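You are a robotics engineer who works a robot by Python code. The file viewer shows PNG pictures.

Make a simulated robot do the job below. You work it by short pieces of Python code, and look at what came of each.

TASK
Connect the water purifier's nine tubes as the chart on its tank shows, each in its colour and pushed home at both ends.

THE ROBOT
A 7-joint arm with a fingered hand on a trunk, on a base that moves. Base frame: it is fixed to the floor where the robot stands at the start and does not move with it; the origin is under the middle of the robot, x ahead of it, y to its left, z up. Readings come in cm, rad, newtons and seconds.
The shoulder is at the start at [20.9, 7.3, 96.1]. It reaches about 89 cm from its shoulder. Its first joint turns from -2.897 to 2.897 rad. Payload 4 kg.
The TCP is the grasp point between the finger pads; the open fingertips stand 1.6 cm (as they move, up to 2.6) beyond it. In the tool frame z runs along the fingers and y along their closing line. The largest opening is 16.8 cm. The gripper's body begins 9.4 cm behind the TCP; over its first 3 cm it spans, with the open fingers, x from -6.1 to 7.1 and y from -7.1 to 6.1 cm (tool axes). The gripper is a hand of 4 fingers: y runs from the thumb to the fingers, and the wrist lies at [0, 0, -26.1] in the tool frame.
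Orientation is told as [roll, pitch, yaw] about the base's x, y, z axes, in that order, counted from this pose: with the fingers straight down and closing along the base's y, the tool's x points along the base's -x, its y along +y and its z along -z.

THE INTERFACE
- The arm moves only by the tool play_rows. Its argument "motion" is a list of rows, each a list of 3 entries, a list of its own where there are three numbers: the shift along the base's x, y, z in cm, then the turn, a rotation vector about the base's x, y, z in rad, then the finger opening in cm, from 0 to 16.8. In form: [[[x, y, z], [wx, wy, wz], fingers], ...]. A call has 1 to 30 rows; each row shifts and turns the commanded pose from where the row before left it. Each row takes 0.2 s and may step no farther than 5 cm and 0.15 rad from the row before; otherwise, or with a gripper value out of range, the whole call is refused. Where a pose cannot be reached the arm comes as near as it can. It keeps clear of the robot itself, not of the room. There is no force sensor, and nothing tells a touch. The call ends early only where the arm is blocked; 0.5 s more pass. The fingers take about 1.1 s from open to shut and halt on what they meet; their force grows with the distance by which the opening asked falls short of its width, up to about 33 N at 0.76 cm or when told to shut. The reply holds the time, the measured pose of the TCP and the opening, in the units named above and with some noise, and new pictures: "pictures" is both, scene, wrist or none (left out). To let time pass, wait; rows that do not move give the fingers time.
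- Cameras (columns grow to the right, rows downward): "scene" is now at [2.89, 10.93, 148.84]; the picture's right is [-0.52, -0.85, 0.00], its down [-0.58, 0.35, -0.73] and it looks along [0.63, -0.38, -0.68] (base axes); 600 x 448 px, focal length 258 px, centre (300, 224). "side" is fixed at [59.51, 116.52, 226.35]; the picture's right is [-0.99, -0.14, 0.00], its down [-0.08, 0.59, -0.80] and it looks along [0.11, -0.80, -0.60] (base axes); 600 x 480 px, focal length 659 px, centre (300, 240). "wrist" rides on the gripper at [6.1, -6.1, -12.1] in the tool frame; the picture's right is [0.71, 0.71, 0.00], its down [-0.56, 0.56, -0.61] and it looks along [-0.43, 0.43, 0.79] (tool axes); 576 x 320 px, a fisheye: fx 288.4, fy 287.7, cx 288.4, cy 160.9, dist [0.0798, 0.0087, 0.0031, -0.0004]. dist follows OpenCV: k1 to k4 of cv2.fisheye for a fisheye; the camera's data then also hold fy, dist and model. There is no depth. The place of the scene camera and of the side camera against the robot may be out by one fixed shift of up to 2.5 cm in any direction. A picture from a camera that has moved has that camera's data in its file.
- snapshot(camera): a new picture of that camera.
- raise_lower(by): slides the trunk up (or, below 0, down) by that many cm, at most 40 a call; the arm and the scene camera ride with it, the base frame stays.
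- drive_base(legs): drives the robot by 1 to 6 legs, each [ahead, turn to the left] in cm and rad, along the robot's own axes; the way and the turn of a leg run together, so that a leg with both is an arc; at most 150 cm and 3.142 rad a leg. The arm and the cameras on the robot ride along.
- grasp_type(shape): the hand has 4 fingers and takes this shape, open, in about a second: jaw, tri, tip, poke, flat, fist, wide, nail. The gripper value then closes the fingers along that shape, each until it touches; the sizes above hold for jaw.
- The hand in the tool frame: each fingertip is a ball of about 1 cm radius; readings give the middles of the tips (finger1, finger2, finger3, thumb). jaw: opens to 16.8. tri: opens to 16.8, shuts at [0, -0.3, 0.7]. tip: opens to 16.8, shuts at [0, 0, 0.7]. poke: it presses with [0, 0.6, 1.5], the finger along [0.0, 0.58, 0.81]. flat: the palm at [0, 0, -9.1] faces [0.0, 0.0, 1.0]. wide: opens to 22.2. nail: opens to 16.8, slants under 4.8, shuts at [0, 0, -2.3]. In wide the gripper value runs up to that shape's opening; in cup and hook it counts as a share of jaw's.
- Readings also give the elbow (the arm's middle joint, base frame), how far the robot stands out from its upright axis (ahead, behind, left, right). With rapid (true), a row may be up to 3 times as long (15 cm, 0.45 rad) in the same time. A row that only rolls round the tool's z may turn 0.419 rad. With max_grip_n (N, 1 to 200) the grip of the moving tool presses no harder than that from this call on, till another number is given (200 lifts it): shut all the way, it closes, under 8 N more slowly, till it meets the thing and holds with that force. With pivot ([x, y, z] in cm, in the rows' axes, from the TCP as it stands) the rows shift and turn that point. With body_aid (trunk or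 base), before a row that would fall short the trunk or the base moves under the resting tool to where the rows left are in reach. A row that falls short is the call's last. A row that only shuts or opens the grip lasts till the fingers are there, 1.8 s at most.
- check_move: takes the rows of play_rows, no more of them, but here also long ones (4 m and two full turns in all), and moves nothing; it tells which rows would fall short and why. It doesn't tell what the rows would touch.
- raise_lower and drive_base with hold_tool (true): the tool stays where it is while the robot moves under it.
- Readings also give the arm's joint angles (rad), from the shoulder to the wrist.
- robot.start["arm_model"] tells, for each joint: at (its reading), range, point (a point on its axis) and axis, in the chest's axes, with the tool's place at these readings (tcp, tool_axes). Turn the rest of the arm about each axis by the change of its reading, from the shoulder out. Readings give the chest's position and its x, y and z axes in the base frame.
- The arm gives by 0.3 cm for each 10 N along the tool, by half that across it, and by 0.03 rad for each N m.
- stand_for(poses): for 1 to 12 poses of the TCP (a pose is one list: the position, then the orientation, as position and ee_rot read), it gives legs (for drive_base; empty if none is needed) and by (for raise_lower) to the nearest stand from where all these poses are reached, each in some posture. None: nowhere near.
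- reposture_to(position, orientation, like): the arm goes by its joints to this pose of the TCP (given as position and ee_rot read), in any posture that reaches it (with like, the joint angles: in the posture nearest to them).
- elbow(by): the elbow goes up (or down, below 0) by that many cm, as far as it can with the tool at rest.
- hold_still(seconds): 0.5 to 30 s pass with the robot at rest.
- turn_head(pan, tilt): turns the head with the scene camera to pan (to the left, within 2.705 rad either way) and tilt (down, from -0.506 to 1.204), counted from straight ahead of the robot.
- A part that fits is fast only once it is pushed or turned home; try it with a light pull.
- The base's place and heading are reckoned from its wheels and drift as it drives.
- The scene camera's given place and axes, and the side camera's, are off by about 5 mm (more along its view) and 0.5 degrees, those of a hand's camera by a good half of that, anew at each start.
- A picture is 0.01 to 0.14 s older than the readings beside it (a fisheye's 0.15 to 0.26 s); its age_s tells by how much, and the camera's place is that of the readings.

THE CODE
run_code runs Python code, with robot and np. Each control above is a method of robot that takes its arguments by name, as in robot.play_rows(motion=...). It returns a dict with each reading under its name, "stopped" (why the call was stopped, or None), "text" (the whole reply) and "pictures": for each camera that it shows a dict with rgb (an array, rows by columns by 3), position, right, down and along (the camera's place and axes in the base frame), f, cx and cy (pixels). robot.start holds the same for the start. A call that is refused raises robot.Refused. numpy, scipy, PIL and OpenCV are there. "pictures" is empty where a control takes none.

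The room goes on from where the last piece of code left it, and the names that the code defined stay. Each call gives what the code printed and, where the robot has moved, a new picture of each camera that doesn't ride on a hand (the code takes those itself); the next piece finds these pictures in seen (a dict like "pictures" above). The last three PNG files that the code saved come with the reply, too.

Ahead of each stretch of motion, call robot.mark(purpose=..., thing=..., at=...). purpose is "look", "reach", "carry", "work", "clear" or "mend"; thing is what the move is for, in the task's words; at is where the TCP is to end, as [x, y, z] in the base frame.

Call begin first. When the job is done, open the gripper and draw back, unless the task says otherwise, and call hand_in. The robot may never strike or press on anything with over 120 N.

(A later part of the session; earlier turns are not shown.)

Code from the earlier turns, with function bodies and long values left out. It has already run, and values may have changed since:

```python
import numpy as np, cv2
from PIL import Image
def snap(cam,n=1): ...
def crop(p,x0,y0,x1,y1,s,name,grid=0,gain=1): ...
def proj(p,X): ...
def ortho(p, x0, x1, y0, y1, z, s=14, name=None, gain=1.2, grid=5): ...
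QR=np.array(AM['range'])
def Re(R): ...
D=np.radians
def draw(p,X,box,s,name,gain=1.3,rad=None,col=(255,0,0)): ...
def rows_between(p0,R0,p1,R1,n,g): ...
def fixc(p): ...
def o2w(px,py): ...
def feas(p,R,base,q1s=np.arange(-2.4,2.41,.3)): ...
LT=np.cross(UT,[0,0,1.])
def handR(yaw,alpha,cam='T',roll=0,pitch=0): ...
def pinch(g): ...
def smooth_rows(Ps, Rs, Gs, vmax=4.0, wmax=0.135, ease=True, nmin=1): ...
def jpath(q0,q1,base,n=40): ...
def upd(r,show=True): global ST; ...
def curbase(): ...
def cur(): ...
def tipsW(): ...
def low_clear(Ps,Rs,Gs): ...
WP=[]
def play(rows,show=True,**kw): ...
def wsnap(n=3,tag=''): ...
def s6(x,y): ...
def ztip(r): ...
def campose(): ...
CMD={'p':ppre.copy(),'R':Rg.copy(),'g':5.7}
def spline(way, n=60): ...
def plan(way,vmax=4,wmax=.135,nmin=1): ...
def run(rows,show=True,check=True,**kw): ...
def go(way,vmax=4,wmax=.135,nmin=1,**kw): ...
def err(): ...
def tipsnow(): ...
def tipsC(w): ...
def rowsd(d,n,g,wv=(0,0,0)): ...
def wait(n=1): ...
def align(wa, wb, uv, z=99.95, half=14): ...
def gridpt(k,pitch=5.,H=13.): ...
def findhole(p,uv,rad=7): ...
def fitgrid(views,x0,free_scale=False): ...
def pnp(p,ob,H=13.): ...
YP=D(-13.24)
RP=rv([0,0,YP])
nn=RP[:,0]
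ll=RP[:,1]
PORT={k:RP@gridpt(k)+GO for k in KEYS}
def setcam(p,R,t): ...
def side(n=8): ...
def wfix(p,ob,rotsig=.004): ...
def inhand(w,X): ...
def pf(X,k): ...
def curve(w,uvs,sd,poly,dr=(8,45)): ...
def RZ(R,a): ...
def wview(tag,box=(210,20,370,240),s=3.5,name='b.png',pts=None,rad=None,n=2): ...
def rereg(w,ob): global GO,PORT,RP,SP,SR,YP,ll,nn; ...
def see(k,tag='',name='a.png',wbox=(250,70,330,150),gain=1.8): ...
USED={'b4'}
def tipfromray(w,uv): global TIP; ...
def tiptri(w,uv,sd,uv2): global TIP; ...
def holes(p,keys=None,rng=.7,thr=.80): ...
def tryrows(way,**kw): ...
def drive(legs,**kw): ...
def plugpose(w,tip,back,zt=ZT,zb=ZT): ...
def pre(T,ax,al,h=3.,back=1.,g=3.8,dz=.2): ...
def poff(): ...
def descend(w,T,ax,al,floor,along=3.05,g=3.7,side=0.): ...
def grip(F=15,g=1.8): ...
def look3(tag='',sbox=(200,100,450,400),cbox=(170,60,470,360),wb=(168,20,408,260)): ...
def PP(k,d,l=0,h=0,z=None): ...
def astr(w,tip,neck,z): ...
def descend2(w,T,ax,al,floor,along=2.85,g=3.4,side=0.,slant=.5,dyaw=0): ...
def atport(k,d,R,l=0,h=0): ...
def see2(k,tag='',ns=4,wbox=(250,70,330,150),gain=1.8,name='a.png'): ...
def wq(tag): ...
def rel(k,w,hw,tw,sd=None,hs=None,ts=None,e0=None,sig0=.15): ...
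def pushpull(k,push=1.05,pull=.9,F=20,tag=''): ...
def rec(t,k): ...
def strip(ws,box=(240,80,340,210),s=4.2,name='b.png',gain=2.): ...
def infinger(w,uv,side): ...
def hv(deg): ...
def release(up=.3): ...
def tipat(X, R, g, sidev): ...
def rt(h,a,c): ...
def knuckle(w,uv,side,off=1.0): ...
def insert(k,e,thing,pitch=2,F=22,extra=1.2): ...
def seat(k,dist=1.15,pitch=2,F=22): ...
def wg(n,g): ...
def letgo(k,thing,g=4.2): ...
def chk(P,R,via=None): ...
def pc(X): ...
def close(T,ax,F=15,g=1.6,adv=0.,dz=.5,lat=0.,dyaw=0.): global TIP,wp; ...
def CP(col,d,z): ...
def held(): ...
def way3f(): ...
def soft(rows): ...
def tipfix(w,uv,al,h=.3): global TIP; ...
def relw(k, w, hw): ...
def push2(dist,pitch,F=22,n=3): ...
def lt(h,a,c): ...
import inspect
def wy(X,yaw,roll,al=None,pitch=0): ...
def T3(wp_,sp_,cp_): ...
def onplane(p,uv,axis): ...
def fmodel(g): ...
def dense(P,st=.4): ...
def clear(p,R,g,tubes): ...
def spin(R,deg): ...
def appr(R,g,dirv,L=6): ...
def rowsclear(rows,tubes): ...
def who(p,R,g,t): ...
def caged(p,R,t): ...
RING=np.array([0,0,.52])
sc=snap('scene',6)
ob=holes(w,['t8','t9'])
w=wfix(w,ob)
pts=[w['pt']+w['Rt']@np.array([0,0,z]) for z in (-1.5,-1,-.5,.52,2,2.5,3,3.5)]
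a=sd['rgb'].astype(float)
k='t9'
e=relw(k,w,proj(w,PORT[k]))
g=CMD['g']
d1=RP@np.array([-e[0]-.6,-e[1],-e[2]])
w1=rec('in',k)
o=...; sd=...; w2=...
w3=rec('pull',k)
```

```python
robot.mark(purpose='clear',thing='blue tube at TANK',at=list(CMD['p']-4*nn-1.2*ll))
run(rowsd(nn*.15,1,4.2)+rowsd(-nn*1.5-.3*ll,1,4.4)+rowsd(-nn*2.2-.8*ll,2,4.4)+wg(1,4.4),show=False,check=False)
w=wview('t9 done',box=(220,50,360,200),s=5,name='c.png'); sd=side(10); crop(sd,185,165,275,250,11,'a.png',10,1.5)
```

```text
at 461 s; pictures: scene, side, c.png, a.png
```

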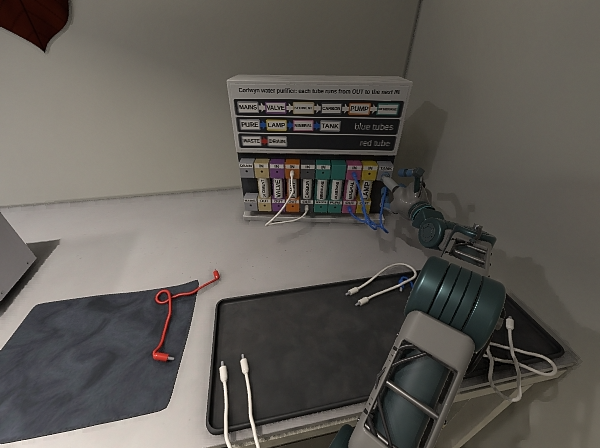

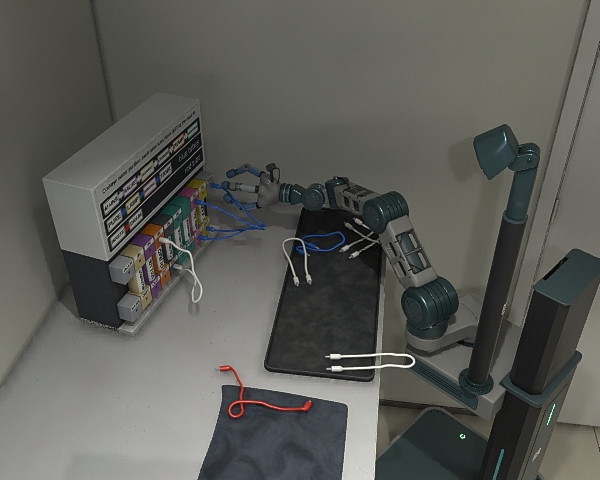

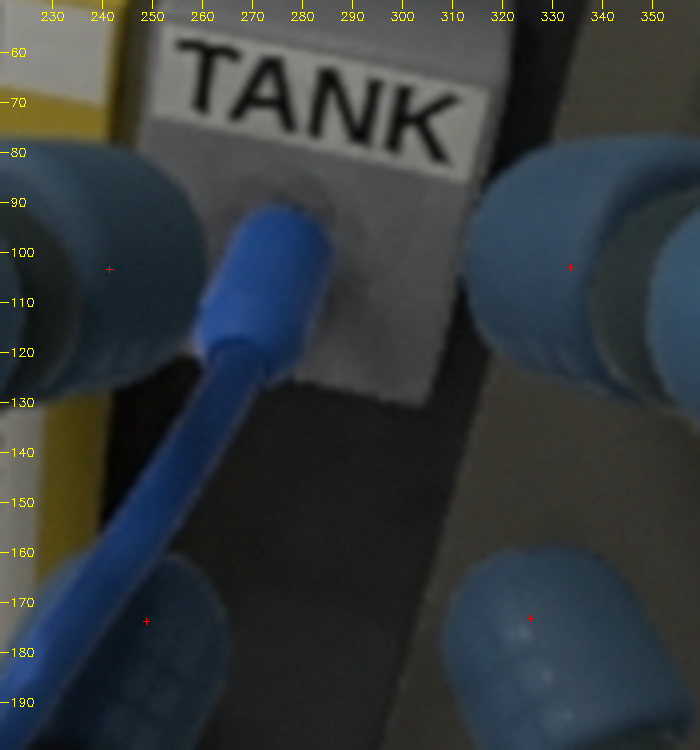

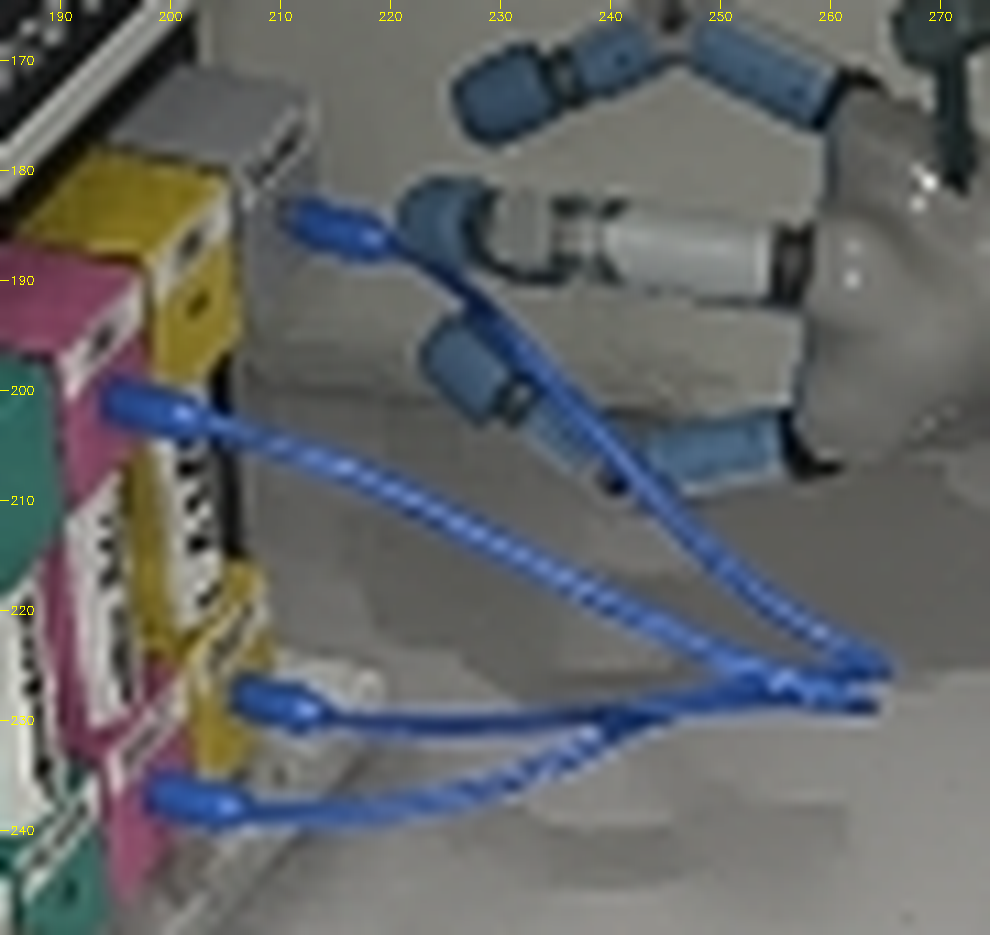

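```python
p_pull=CMD['p']+3.55*nn+1.1*ll; ring=p_pull+CMD['R']@RING+.1*nn; print(pf(ring,'t9'))
Rq=spin(handR(YP,D(0)),-10); pg=ring-Rq@RING
robot.mark(purpose='mend',thing='blue tube into TANK',at=list(pg+.5*nn))
go([(pg-1.5*nn-.3*ll,Rq,3.6),(pg,Rq,3.0)],vmax=1.3,wmax=.06,show=False)
run(rowsd([0,0,0],1,.3)+wg(1,.3),show=False,check=False,max_grip_n=30); w1=rec('grip',k)
run(rowsd(nn*1.05,3,.3)+wait(1),show=False,check=False); w2=rec('push',k); o=(RP.T@(w2['pt']-CMD['p']))[0]
run(rowsd(nn*(o-.25),2,.3)+wait(1),show=False,check=False); w3=rec('pull',k)
strip([w1,w2,w3],(240,80,340,200),4)
```

```text
[-1.78 -0.47 -0.12]
grip tip [ 0.97 -0.45 -0.25] off [ 0.01  0.13 -0.15] chest [ 0.11 -0.03 -0.99] g 0.89 [[0.73, -0.7, 0.59], [-0.84, -0.87, 0.53], [-1.02, 1.09, 0.7], [1.09, 1.06, 0.68]]
push tip [ 1.23 -0.56 -0.  ] off [-0.77  0.02  0.1 ] chest [-0.16 -0.04 -1.09] g 0.97 [[0.73, -0.7, 0.59], [-0.74, -0.76, 0.6], [-1.02, 1.09, 0.7], [1.01, 1.03, 0.54]]
pull tip [ 1.18 -0.51 -0.13] off [ 0.2   0.07 -0.03] chest [ 0.06 -0.09 -0.98] g 0.97 [[0.73, -0.7, 0.59], [-0.74, -0.76, 0.6], [-1.02, 1.09, 0.7], [1.01, 1.03, 0.54]]
at 466 s; pictures: scene, side, b.png
```

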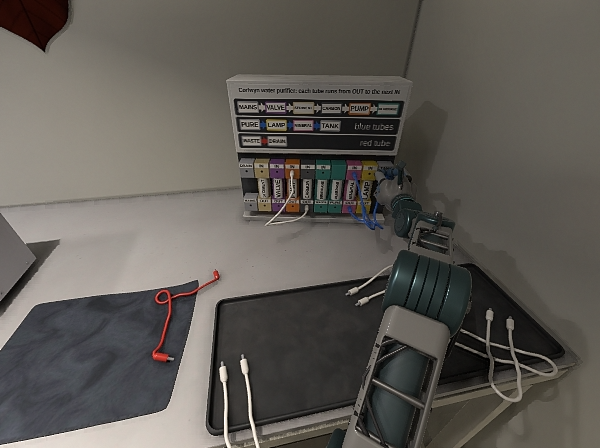

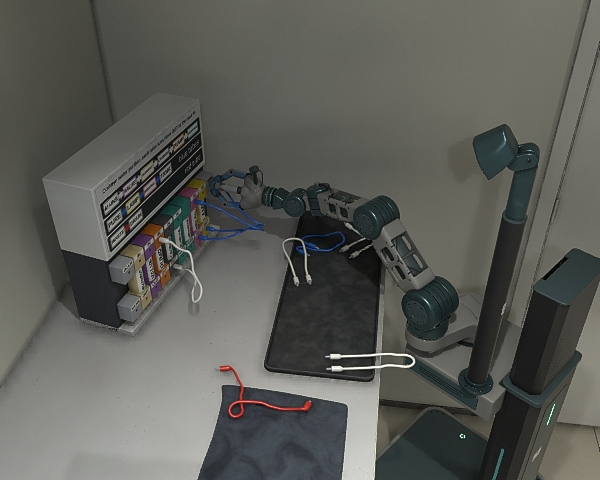

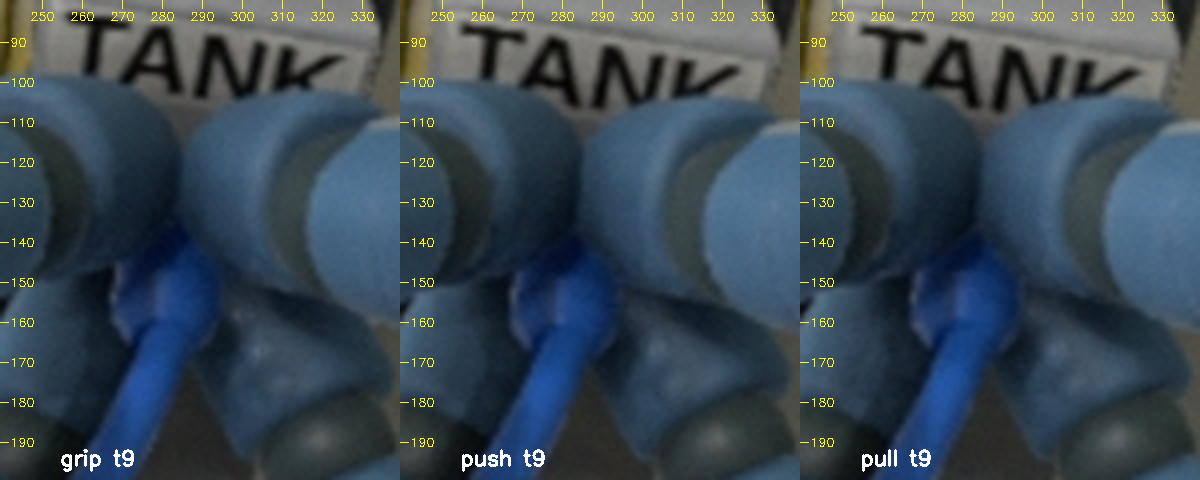

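```python
robot.mark(purpose='clear',thing='blue tube at TANK',at=list(CMD['p']-3*nn-1*ll))
run(rowsd(nn*.15,1,4.2)+rowsd(-nn*1.3-.2*ll,1,4.4)+rowsd(-nn*1.7-.6*ll,2,4.4)+wg(1,4.4),show=False,check=False)
w=wview('t9 done',box=(220,50,360,200),s=5,name='c.png'); sd=side(12); crop(sd,188,175,238,245,14,'a.png',5,1.5)
def flush(sd,keys,name='b.png',s=40):
    ims=[]
    for k_ in keys:
        a=np.arange(-1.2,4.2,1/s); b=np.arange(1.2,-1.2,-1/s); A,B=np.meshgrid(a,b); vd=PORT[k_]-sd['position']; up=np.cross(nn,vd); up/=np.linalg.norm(up); up*=np.sign(up[2])
        uv=proj(sd,PORT[k_]-A[...,None]*nn+B[...,None]*up).astype(np.float32); im=np.clip(cv2.remap(sd['rgb'],uv[...,0],uv[...,1],cv2.INTER_CUBIC)*1.3,0,255).astype(np.uint8)
        for x in (0,2.8): cv2.line(im,(int((x+1.2)*s),0),(int((x+1.2)*s),14),(255,0,0),1); cv2.line(im,(int((x+1.2)*s),82),(int((x+1.2)*s),96),(255,0,0),1)
        cv2.putText(im,k_,(2,14),0,.5,(255,255,0),1); ims.append(im)
    im=np.vstack(ims); Image.fromarray(cv2.resize(im,None,fx=2,fy=2,interpolation=cv2.INTER_CUBIC)).save(name)
flush(sd,['t9','t7','b8','b7','t3'])
```

```text
at 467 s; pictures: scene, side, c.png, a.png, b.png
```

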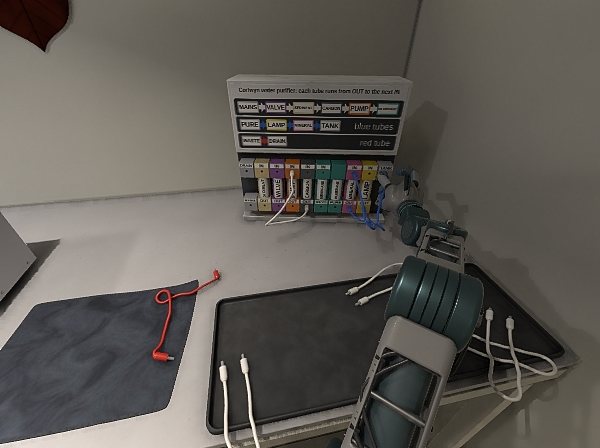

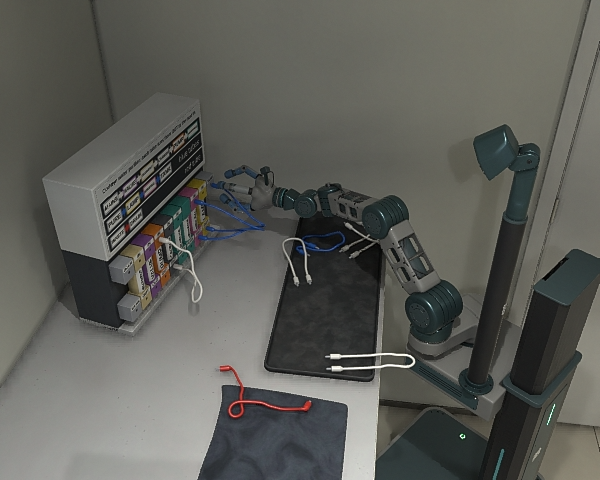

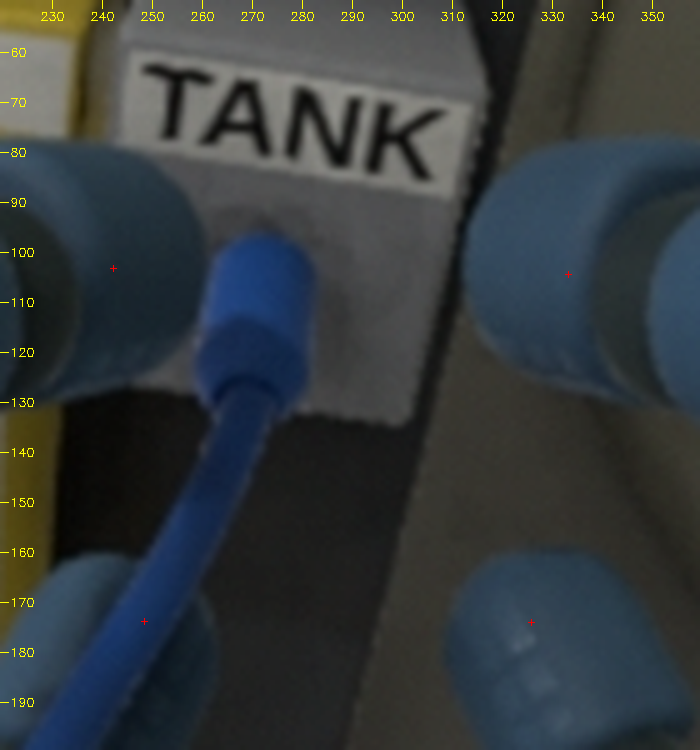

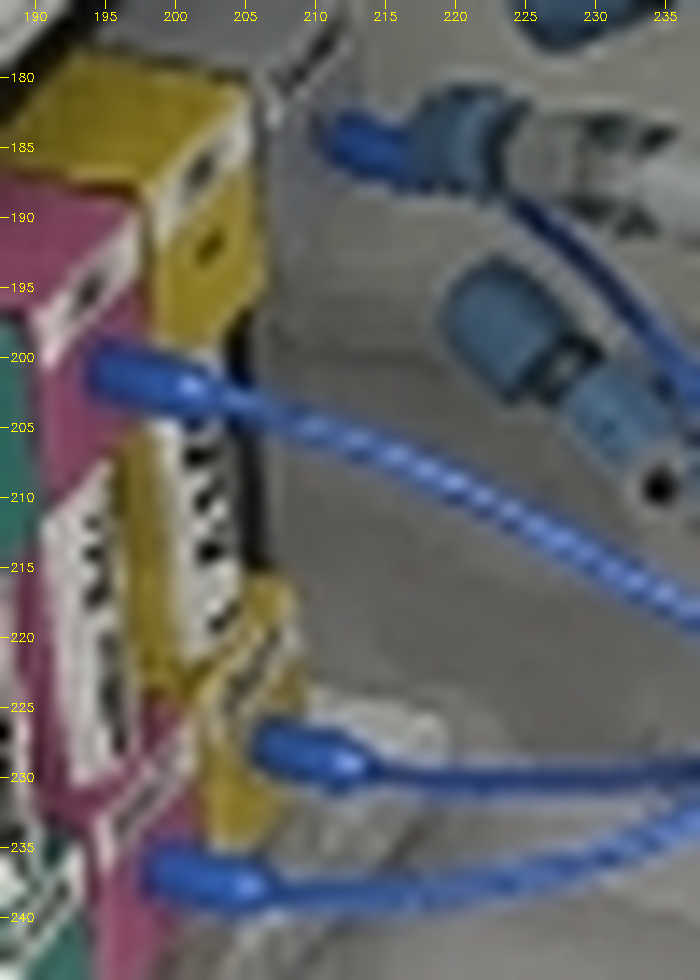

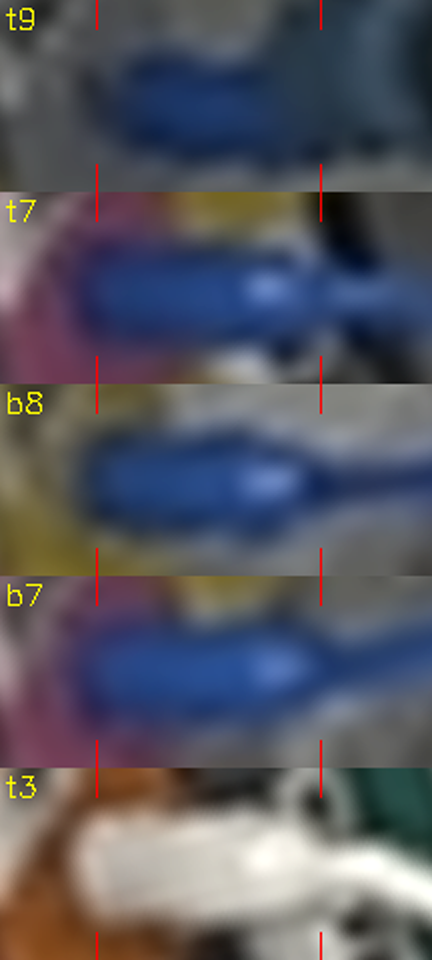

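```python
def face(p,k_,x0=-2.6,x1=2.6,y0=-2.4,y1=3.2,s=50,d=0):
    a=np.arange(x0,x1,1/s); b=np.arange(y1,y0,-1/s); A,B=np.meshgrid(a,b); uv=proj(p,PORT[k_]-A[...,None]*ll+B[...,None]*np.array([0,0,1.])-d*nn).astype(np.float32)
    return cv2.remap(p['rgb'],uv[...,0],uv[...,1],cv2.INTER_CUBIC)
wb=[p for p in WP if p['tag']=='t9b'][-1]; wb=wfix(wb,holes(wb,['t8','t9']))
wprev=[p for p in WP if p['tag']=='t9 done'][-2]
A=face(wb,'t9'); outs=[A]
for p in (wprev,w):
    B=face(p,'t9'); tem=cv2.cvtColor(A,cv2.COLOR_RGB2GRAY)[30:100,40:220]; c=cv2.matchTemplate(cv2.cvtColor(B,cv2.COLOR_RGB2GRAY),tem,cv2.TM_CCOEFF_NORMED); iy,ix=np.unravel_index(c.argmax(),c.shape); sh=np.array([(ix-40)/50,(iy-30)/50]); print(c.max(),sh)
    Hh=PORT['t9']-sh[0]*ll-[0,0,sh[1]]
    nm='b.png' if p is wprev else 'c.png'; box=(245,80,300,140); crop(p,*box,14,nm,5,2.2); im=np.array(Image.open(nm))
    for d_,r_,col in ((0,.65,(255,0,0)),(2.2,.65,(255,255,0)),(2.8,.4,(0,255,0))):
        t=np.linspace(0,2*np.pi,40); uv=(proj(p,Hh-d_*nn+r_*(np.outer(np.cos(t),ll)+np.outer(np.sin(t),[0,0,1])))+.5-box[:2])*14
        for q in uv: cv2.circle(im,tuple(q.astype(int)),1,col,-1)
    Image.fromarray(im).save(nm); outs.append(B)
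Image.fromarray(np.clip(np.hstack(outs)*1.8,0,255).astype(np.uint8)).save('a.png')
```

```text
0.98359877 [0.2  0.08]
0.97956973 [0.18 0.16]
at 467 s; pictures: b.png, c.png, a.png
```

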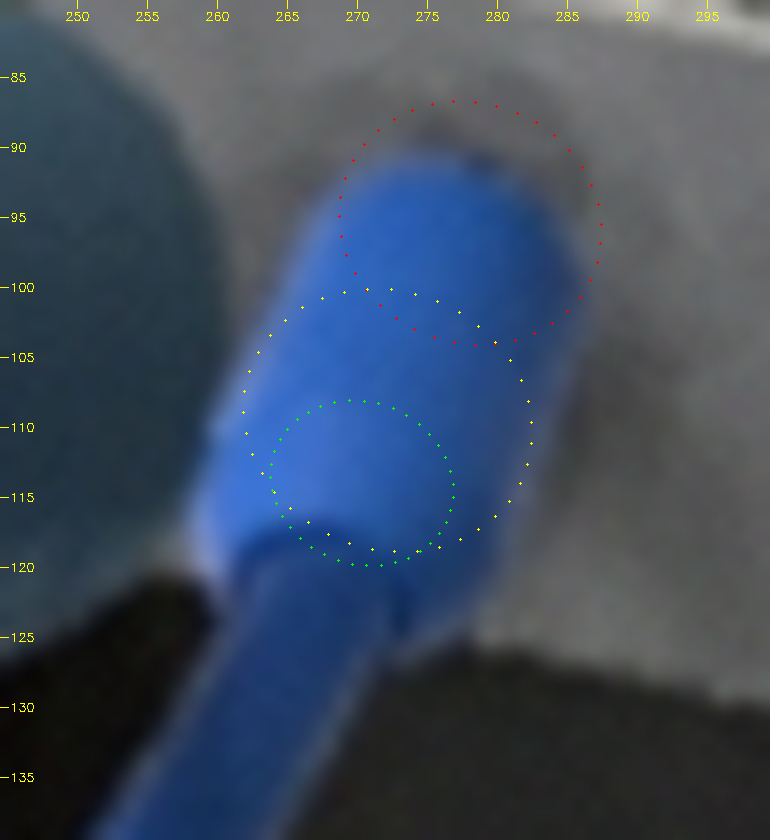

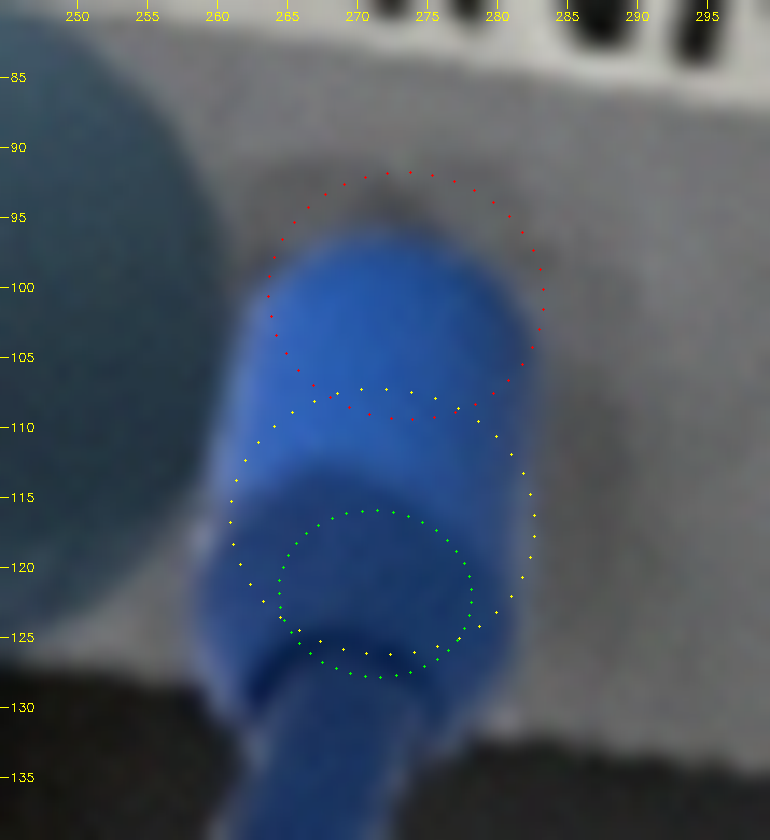

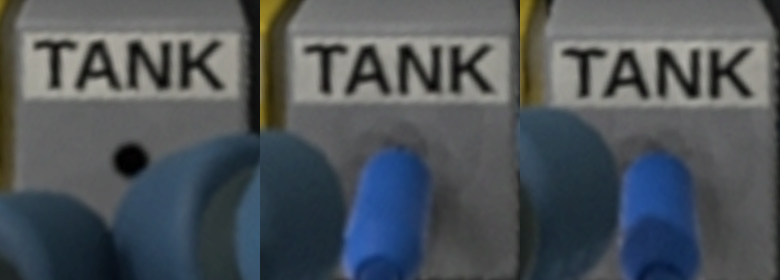

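```python
pg=PORT['t9']-2.7*nn-.27*ll+[0,0,-.03]
robot.mark(purpose='mend',thing='blue tube into TANK',at=list(pg+.6*nn))
go([(pg,Rq,3.0)],vmax=1.2,wmax=.06,show=False)
run(rowsd([0,0,0],1,.3)+wg(1,.3),show=False,check=False,max_grip_n=33); w1=rec('grip',k)
d0=pf(w1['pt'],k)[0]; ws=[w1]
for st in (1.0,.45,.4):
    run(rowsd(nn*st,3 if st>.6 else 1,.3)+wait(1),show=False,check=False); w2=rec('push',k); ws.append(w2)
    if pf(w2['pt'],k)[0]-d0>.52: break
o=(RP.T@(w2['pt']-CMD['p']))[0]
run(rowsd(nn*o,2,.3)+wait(1),show=False,check=False); w3=rec('ease',k)
strip(ws+[w3],(250,90,320,190),3.8)
```

```text
grip tip [ 0.45 -0.4  -0.04] off [-0.1  -0.02 -0.02] chest [ 0.04 -0.17 -1.09] g 2.83 [[0.82, -0.85, 0.12], [-0.77, -0.83, 0.2], [-0.96, 0.96, 0.19], [1.15, 1.08, 0.14]]
push tip [ 0.75 -0.47 -0.  ] off [-0.8  -0.09  0.02] chest [-0.16 -0.01 -1.06] g 2.78 [[0.82, -0.85, 0.12], [-0.77, -0.83, 0.2], [-0.96, 0.96, 0.19], [1.02, 1.02, 0.26]]
push tip [ 1.18 -0.46 -0.  ] off [-0.82 -0.08  0.02] chest [-0.17 -0.01 -1.06] g 2.82 [[0.82, -0.85, 0.12], [-0.77, -0.83, 0.2], [-0.96, 0.96, 0.19], [1.02, 1.02, 0.26]]
ease tip [ 1.09 -0.52 -0.02] off [-0.1  -0.14 -0.01] chest [ 0.14 -0.14 -1.04] g 2.75 [[0.82, -0.85, 0.12], [-0.77, -0.83, 0.2], [-0.96, 0.96, 0.19], [1.18, 1.11, 0.17]]
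at 472 s; pictures: scene, side, b.png
```

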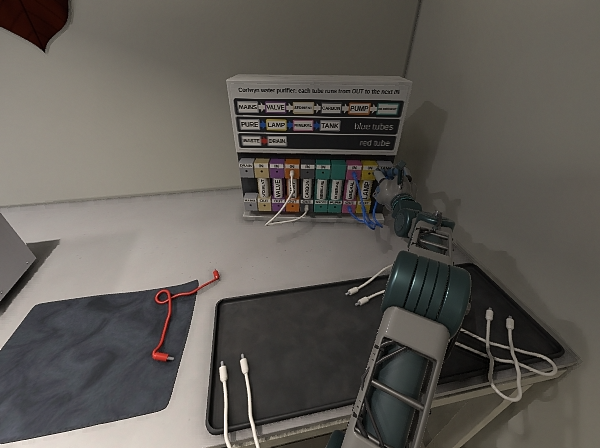

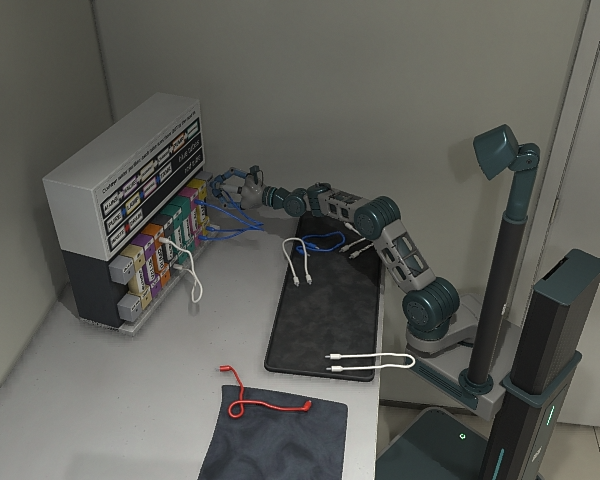

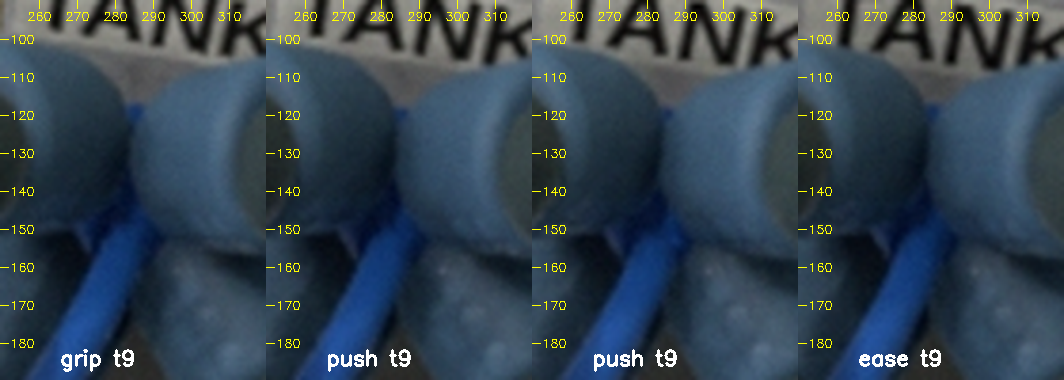

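```python
def flushw(p,k_,A,name='c.png',rows_=(30,75)):
    B=face(p,k_); tem=cv2.cvtColor(A,cv2.COLOR_RGB2GRAY)[rows_[0]:rows_[1],40:220]; c=cv2.matchTemplate(cv2.cvtColor(B,cv2.COLOR_RGB2GRAY),tem,cv2.TM_CCOEFF_NORMED); iy,ix=np.unravel_index(c.argmax(),c.shape); sh=np.array([(ix-40)/50,(iy-rows_[0])/50]); print(c.max(),sh)
    Hh=PORT[k_]-sh[0]*ll-[0,0,sh[1]]; u=proj(p,Hh).round().astype(int); box=(u[0]-28,u[1]-22,u[0]+27,u[1]+38); crop(p,*box,14,name,5,2.2); im=np.array(Image.open(name))
    for d_,r_,col in ((0,.65,(255,0,0)),(2.2,.65,(255,255,0)),(2.8,.4,(0,255,0))):
        t=np.linspace(0,2*np.pi,40); uv=(proj(p,Hh-d_*nn+r_*(np.outer(np.cos(t),ll)+np.outer(np.sin(t),[0,0,1])))+.5-np.array(box[:2]))*14
        for q in uv: cv2.circle(im,tuple(q.astype(int)),1,col,-1)
    Image.fromarray(im).save(name)
w=wsnap(2,'t9 held'); flushw(w,'t9',A)
```

```text
0.9672432 [0.24 0.12]
at 472 s; pictures: c.png
```

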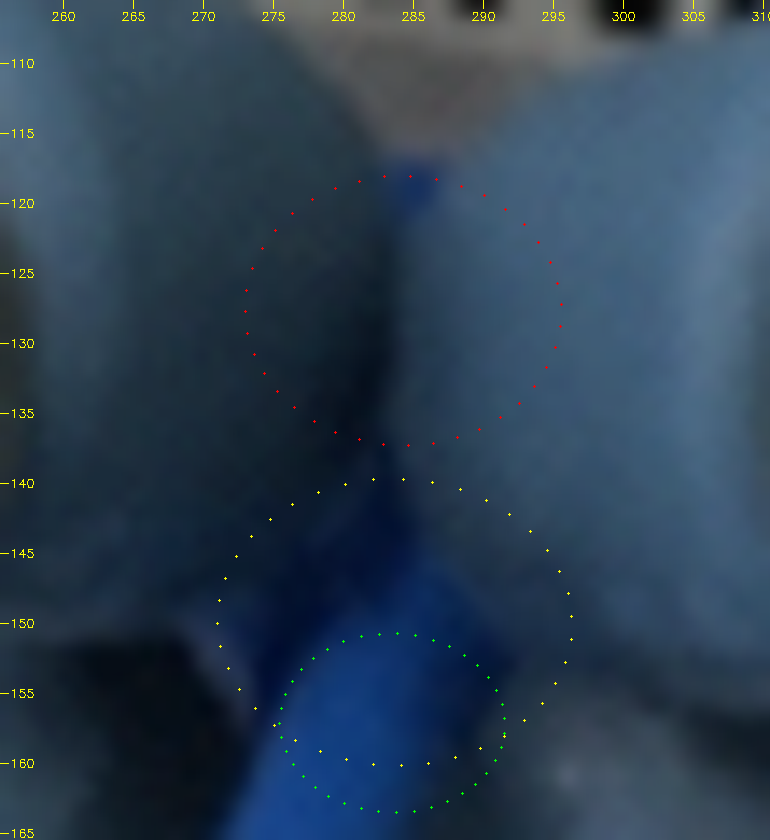

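```python
USED.add('t9')
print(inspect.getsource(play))
for p in WP:
    f=np.array(p['st']['fingertips']); d=np.linalg.norm(f[1]-f[2])
    if d<2.9 and p['st']['t']<440:
        R=p['Rt']; print(p['st']['t'],p['tag'][:14].ljust(14),'d %.2f'%d,'g',p['st']['gripper_width'],'r',np.hypot(f[:,0],f[:,1]).round(2).tolist(),'z %.2f'%f[1:3,2].mean(),'pos',p['pt'].round(0).tolist(),'roll %d'%np.degrees(np.arcsin((R@LT)[2])))
```

```text
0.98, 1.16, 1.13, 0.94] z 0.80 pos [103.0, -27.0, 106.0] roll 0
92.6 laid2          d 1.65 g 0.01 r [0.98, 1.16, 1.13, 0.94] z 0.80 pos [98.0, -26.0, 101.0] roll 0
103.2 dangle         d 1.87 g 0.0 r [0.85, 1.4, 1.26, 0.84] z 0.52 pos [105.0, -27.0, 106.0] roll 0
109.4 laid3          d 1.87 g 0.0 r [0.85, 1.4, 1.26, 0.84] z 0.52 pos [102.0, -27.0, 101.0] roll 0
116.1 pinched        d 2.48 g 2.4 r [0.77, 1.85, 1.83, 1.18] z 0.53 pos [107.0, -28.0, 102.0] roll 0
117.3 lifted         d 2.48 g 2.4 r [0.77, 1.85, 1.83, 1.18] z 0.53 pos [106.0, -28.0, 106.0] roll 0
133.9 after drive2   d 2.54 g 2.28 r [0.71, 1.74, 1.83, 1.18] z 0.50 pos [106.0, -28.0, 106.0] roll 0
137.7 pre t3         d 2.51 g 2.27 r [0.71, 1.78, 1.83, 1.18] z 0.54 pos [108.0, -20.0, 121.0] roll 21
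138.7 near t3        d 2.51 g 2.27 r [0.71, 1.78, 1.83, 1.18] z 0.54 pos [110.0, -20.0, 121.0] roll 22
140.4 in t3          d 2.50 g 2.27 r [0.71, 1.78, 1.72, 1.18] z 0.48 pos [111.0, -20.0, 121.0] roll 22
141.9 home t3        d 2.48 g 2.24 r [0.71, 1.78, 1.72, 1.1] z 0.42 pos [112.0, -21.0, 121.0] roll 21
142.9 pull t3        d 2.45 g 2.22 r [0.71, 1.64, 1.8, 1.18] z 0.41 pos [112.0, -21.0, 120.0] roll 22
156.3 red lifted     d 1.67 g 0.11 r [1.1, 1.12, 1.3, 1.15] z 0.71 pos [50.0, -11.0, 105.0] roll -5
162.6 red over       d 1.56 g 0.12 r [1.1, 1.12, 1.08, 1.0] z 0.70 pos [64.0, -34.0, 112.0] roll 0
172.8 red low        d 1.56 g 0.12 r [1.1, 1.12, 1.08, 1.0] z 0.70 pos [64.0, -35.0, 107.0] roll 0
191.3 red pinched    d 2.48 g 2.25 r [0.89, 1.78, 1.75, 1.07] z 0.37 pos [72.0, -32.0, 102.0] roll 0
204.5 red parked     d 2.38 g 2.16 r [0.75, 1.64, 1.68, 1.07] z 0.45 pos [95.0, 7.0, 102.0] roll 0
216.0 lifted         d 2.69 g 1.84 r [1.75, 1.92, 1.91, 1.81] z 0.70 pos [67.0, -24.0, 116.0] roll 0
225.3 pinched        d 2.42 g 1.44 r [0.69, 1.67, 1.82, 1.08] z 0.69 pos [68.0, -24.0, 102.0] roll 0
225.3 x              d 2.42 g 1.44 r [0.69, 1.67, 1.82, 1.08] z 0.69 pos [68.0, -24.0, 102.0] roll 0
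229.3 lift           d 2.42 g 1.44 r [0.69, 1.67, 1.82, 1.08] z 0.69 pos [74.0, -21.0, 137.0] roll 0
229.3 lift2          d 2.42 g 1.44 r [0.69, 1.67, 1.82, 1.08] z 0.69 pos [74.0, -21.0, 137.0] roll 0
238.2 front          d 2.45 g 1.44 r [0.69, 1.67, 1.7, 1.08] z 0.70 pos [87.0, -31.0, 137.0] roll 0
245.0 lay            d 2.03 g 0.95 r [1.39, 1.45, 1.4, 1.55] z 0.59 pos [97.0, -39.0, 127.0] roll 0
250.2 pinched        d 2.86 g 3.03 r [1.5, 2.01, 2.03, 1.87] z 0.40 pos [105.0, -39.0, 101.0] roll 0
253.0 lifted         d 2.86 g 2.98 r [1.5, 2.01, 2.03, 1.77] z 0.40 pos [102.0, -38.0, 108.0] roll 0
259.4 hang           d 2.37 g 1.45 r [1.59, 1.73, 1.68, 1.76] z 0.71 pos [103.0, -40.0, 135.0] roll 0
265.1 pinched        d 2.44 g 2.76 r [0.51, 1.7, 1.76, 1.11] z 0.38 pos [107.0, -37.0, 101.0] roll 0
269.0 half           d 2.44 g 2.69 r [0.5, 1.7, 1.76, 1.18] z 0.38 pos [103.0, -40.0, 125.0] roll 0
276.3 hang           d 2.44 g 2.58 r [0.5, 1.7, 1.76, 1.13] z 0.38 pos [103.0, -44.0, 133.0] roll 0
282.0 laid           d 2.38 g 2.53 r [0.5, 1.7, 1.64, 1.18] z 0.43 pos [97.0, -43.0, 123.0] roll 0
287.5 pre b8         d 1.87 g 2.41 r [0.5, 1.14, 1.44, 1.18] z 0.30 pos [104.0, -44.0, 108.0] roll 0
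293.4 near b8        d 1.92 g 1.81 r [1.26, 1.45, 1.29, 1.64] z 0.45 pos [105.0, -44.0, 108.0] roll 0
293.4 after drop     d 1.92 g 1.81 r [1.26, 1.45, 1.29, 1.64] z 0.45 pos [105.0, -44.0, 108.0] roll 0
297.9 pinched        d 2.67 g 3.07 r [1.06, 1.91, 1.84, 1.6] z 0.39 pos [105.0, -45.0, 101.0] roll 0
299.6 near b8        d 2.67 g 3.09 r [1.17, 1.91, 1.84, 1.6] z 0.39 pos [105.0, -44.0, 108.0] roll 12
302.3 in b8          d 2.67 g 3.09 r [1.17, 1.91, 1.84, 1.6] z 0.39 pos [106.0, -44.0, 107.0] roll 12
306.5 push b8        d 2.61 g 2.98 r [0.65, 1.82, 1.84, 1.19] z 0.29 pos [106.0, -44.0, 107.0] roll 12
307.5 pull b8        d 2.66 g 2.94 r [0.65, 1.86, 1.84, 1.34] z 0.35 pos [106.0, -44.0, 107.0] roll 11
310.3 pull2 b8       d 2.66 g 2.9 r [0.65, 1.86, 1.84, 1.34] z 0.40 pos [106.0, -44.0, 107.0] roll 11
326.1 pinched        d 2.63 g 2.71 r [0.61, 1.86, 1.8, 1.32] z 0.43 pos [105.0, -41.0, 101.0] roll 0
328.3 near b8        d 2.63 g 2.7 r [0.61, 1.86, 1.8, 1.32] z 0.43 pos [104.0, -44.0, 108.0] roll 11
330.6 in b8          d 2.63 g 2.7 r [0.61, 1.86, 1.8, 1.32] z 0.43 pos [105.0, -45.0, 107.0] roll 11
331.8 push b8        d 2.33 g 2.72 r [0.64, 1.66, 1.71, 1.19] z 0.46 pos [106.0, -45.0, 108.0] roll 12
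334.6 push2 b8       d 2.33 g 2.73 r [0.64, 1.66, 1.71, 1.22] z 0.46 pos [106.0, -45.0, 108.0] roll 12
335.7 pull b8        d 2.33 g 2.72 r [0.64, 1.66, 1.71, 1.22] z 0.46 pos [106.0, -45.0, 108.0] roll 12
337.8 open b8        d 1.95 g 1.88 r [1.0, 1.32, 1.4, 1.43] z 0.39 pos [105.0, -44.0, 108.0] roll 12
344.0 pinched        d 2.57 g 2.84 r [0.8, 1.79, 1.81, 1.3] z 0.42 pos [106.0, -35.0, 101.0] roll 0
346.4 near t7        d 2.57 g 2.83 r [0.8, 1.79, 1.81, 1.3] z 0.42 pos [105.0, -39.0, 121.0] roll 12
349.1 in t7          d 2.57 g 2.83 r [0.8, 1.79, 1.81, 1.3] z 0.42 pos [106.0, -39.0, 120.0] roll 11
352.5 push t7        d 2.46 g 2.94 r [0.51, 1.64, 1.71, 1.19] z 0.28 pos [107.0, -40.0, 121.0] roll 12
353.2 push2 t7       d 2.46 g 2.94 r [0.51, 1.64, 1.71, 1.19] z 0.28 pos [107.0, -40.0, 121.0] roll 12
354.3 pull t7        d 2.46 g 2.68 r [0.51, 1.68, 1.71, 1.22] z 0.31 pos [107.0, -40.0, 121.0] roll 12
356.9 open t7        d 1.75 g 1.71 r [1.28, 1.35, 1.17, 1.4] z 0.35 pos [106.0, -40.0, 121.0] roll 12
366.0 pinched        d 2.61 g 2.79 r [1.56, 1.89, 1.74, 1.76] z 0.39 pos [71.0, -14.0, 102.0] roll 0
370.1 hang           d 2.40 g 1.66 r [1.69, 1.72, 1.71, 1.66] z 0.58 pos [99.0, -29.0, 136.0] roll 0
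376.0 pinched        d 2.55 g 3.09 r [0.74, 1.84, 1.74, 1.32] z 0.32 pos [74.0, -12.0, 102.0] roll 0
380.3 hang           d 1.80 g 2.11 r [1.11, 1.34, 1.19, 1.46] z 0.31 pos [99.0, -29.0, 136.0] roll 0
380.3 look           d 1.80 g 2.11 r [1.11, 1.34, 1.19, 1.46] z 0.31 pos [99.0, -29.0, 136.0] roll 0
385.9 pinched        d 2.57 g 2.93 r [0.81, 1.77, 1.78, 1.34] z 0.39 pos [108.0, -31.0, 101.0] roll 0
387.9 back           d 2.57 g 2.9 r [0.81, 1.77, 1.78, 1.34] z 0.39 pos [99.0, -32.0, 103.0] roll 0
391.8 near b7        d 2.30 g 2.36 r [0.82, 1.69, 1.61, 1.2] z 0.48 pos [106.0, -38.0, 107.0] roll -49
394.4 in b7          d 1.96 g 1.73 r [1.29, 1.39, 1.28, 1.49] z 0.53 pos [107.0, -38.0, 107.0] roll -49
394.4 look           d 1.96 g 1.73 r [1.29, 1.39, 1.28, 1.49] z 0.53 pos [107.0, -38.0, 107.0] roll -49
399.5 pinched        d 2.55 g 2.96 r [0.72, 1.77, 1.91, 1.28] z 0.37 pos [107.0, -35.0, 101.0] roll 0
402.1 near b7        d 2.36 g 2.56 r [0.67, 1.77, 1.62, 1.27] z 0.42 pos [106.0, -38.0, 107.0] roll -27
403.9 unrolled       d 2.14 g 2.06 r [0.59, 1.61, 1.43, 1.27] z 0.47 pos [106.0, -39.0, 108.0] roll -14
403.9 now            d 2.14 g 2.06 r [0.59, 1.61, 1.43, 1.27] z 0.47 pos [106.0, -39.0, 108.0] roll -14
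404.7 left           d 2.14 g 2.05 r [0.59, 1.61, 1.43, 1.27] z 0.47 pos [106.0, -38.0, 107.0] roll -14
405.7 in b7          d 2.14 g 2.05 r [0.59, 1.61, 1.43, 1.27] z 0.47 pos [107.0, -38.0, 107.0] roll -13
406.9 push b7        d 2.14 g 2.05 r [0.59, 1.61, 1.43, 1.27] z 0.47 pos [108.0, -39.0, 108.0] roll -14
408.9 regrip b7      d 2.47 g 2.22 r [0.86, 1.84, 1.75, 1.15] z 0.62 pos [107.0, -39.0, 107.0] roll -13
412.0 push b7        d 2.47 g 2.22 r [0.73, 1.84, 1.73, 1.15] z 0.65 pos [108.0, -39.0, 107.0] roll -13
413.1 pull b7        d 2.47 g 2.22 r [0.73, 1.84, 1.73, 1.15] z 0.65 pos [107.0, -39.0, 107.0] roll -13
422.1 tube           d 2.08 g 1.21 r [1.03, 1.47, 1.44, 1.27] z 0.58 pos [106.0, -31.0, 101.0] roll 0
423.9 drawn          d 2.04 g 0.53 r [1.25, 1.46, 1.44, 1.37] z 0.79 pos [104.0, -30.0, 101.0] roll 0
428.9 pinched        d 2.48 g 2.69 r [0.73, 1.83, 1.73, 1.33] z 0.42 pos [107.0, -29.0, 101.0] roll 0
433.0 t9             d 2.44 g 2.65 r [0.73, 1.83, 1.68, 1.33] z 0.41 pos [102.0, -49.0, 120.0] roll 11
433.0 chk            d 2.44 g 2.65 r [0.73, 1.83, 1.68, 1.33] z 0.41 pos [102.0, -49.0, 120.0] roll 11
at 472 s; pictures: none, as the robot has not moved
```

```python
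R1=spin(handR(YP,D(20)),-10); p1=CMD['p']-9*nn-2.5*ll+[0,0,4]
robot.mark(purpose='clear',thing='blue tube at TANK',at=list(p1))
run(rowsd(nn*.05,1,4.2),show=False,check=False)
r=go([(CMD['p']-2.5*nn-.7*ll,Rq,4.4),(CMD['p']-5.5*nn-2*ll+[0,0,.7],Rq,4.4),(p1,R1,4.4)],vmax=2.5,show=False)
sd=side(12); sc=snap('scene',4); flush(sd,['t9','t7','b8','b7']); crop(sd,180,160,400,320,4.5,'a.png',20,1.4); w=wview('after t9',box=(100,0,480,320),s=2.5,name='c.png')
```

```text
at 475 s; pictures: scene, side, b.png, a.png, c.png
```

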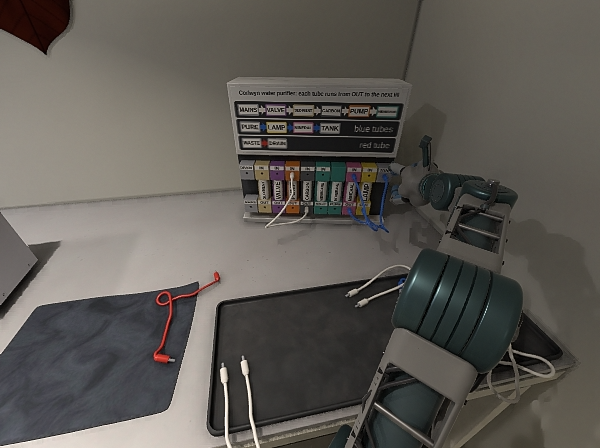

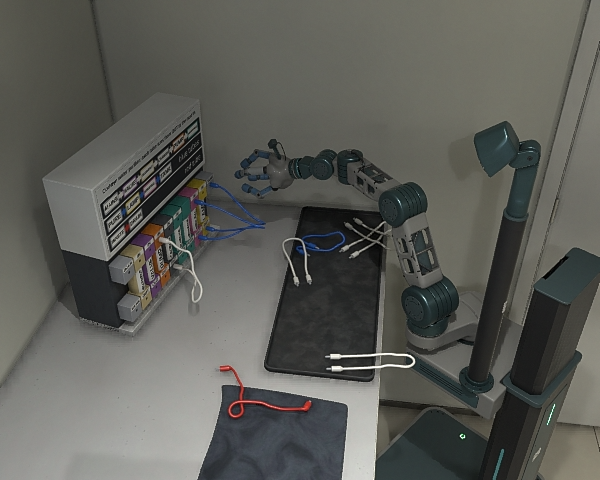

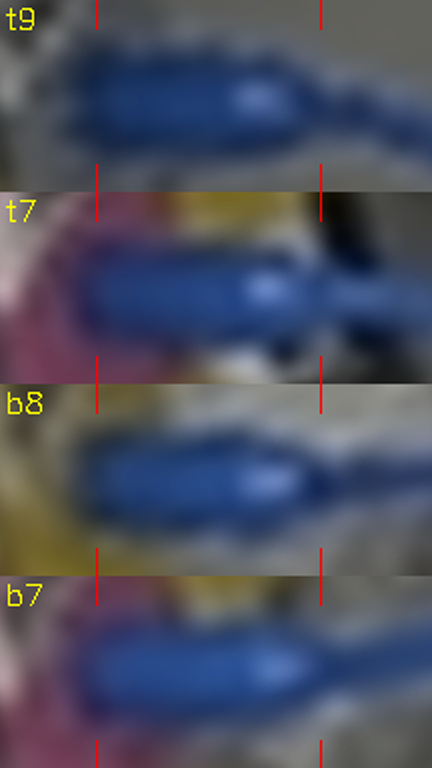

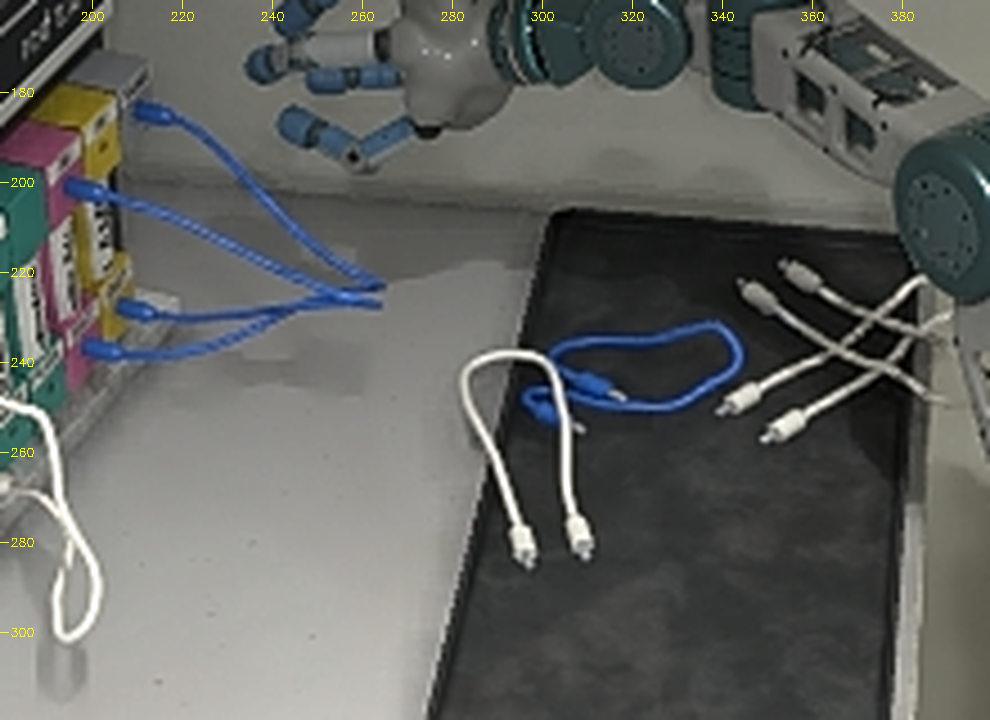

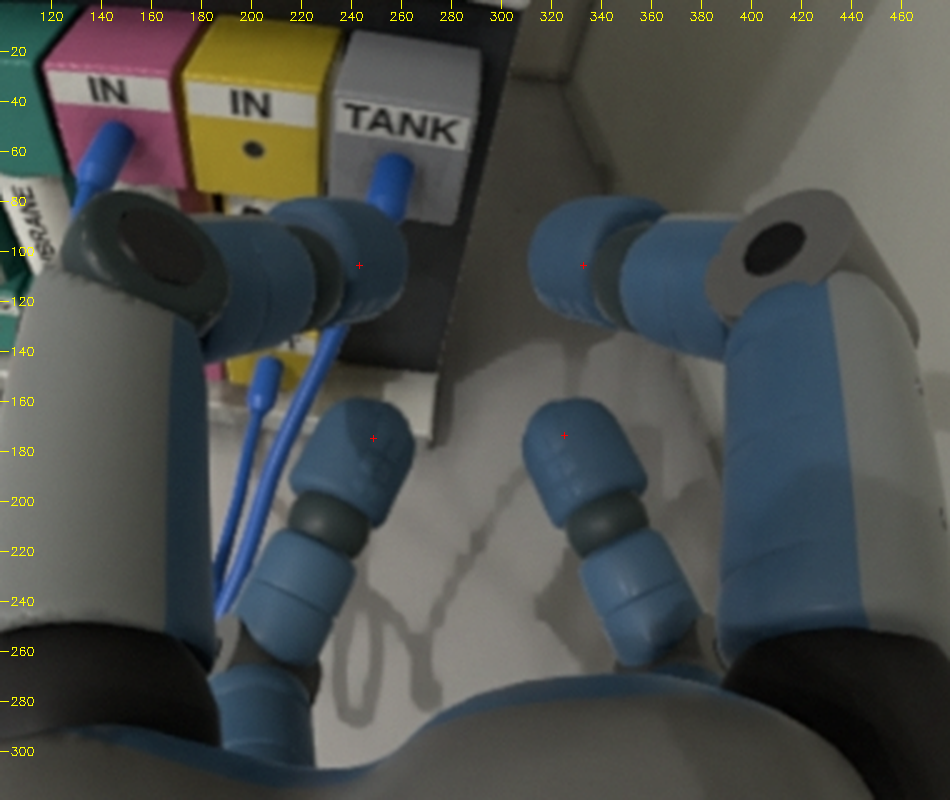

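```python
ortho(sd,44,92,-72,-22,99.8,s=18,name='a.png',gain=1.6); print(QR.round(2).tolist())
```

```text
[[-2.86, 2.86], [-2.36, 2.36], [-1.47, 2.06], [0.03, 2.57], [-1.47, 1.47], [-2.01, 2.01], [-3.0, 3.0]]
at 475 s; pictures: a.png
```

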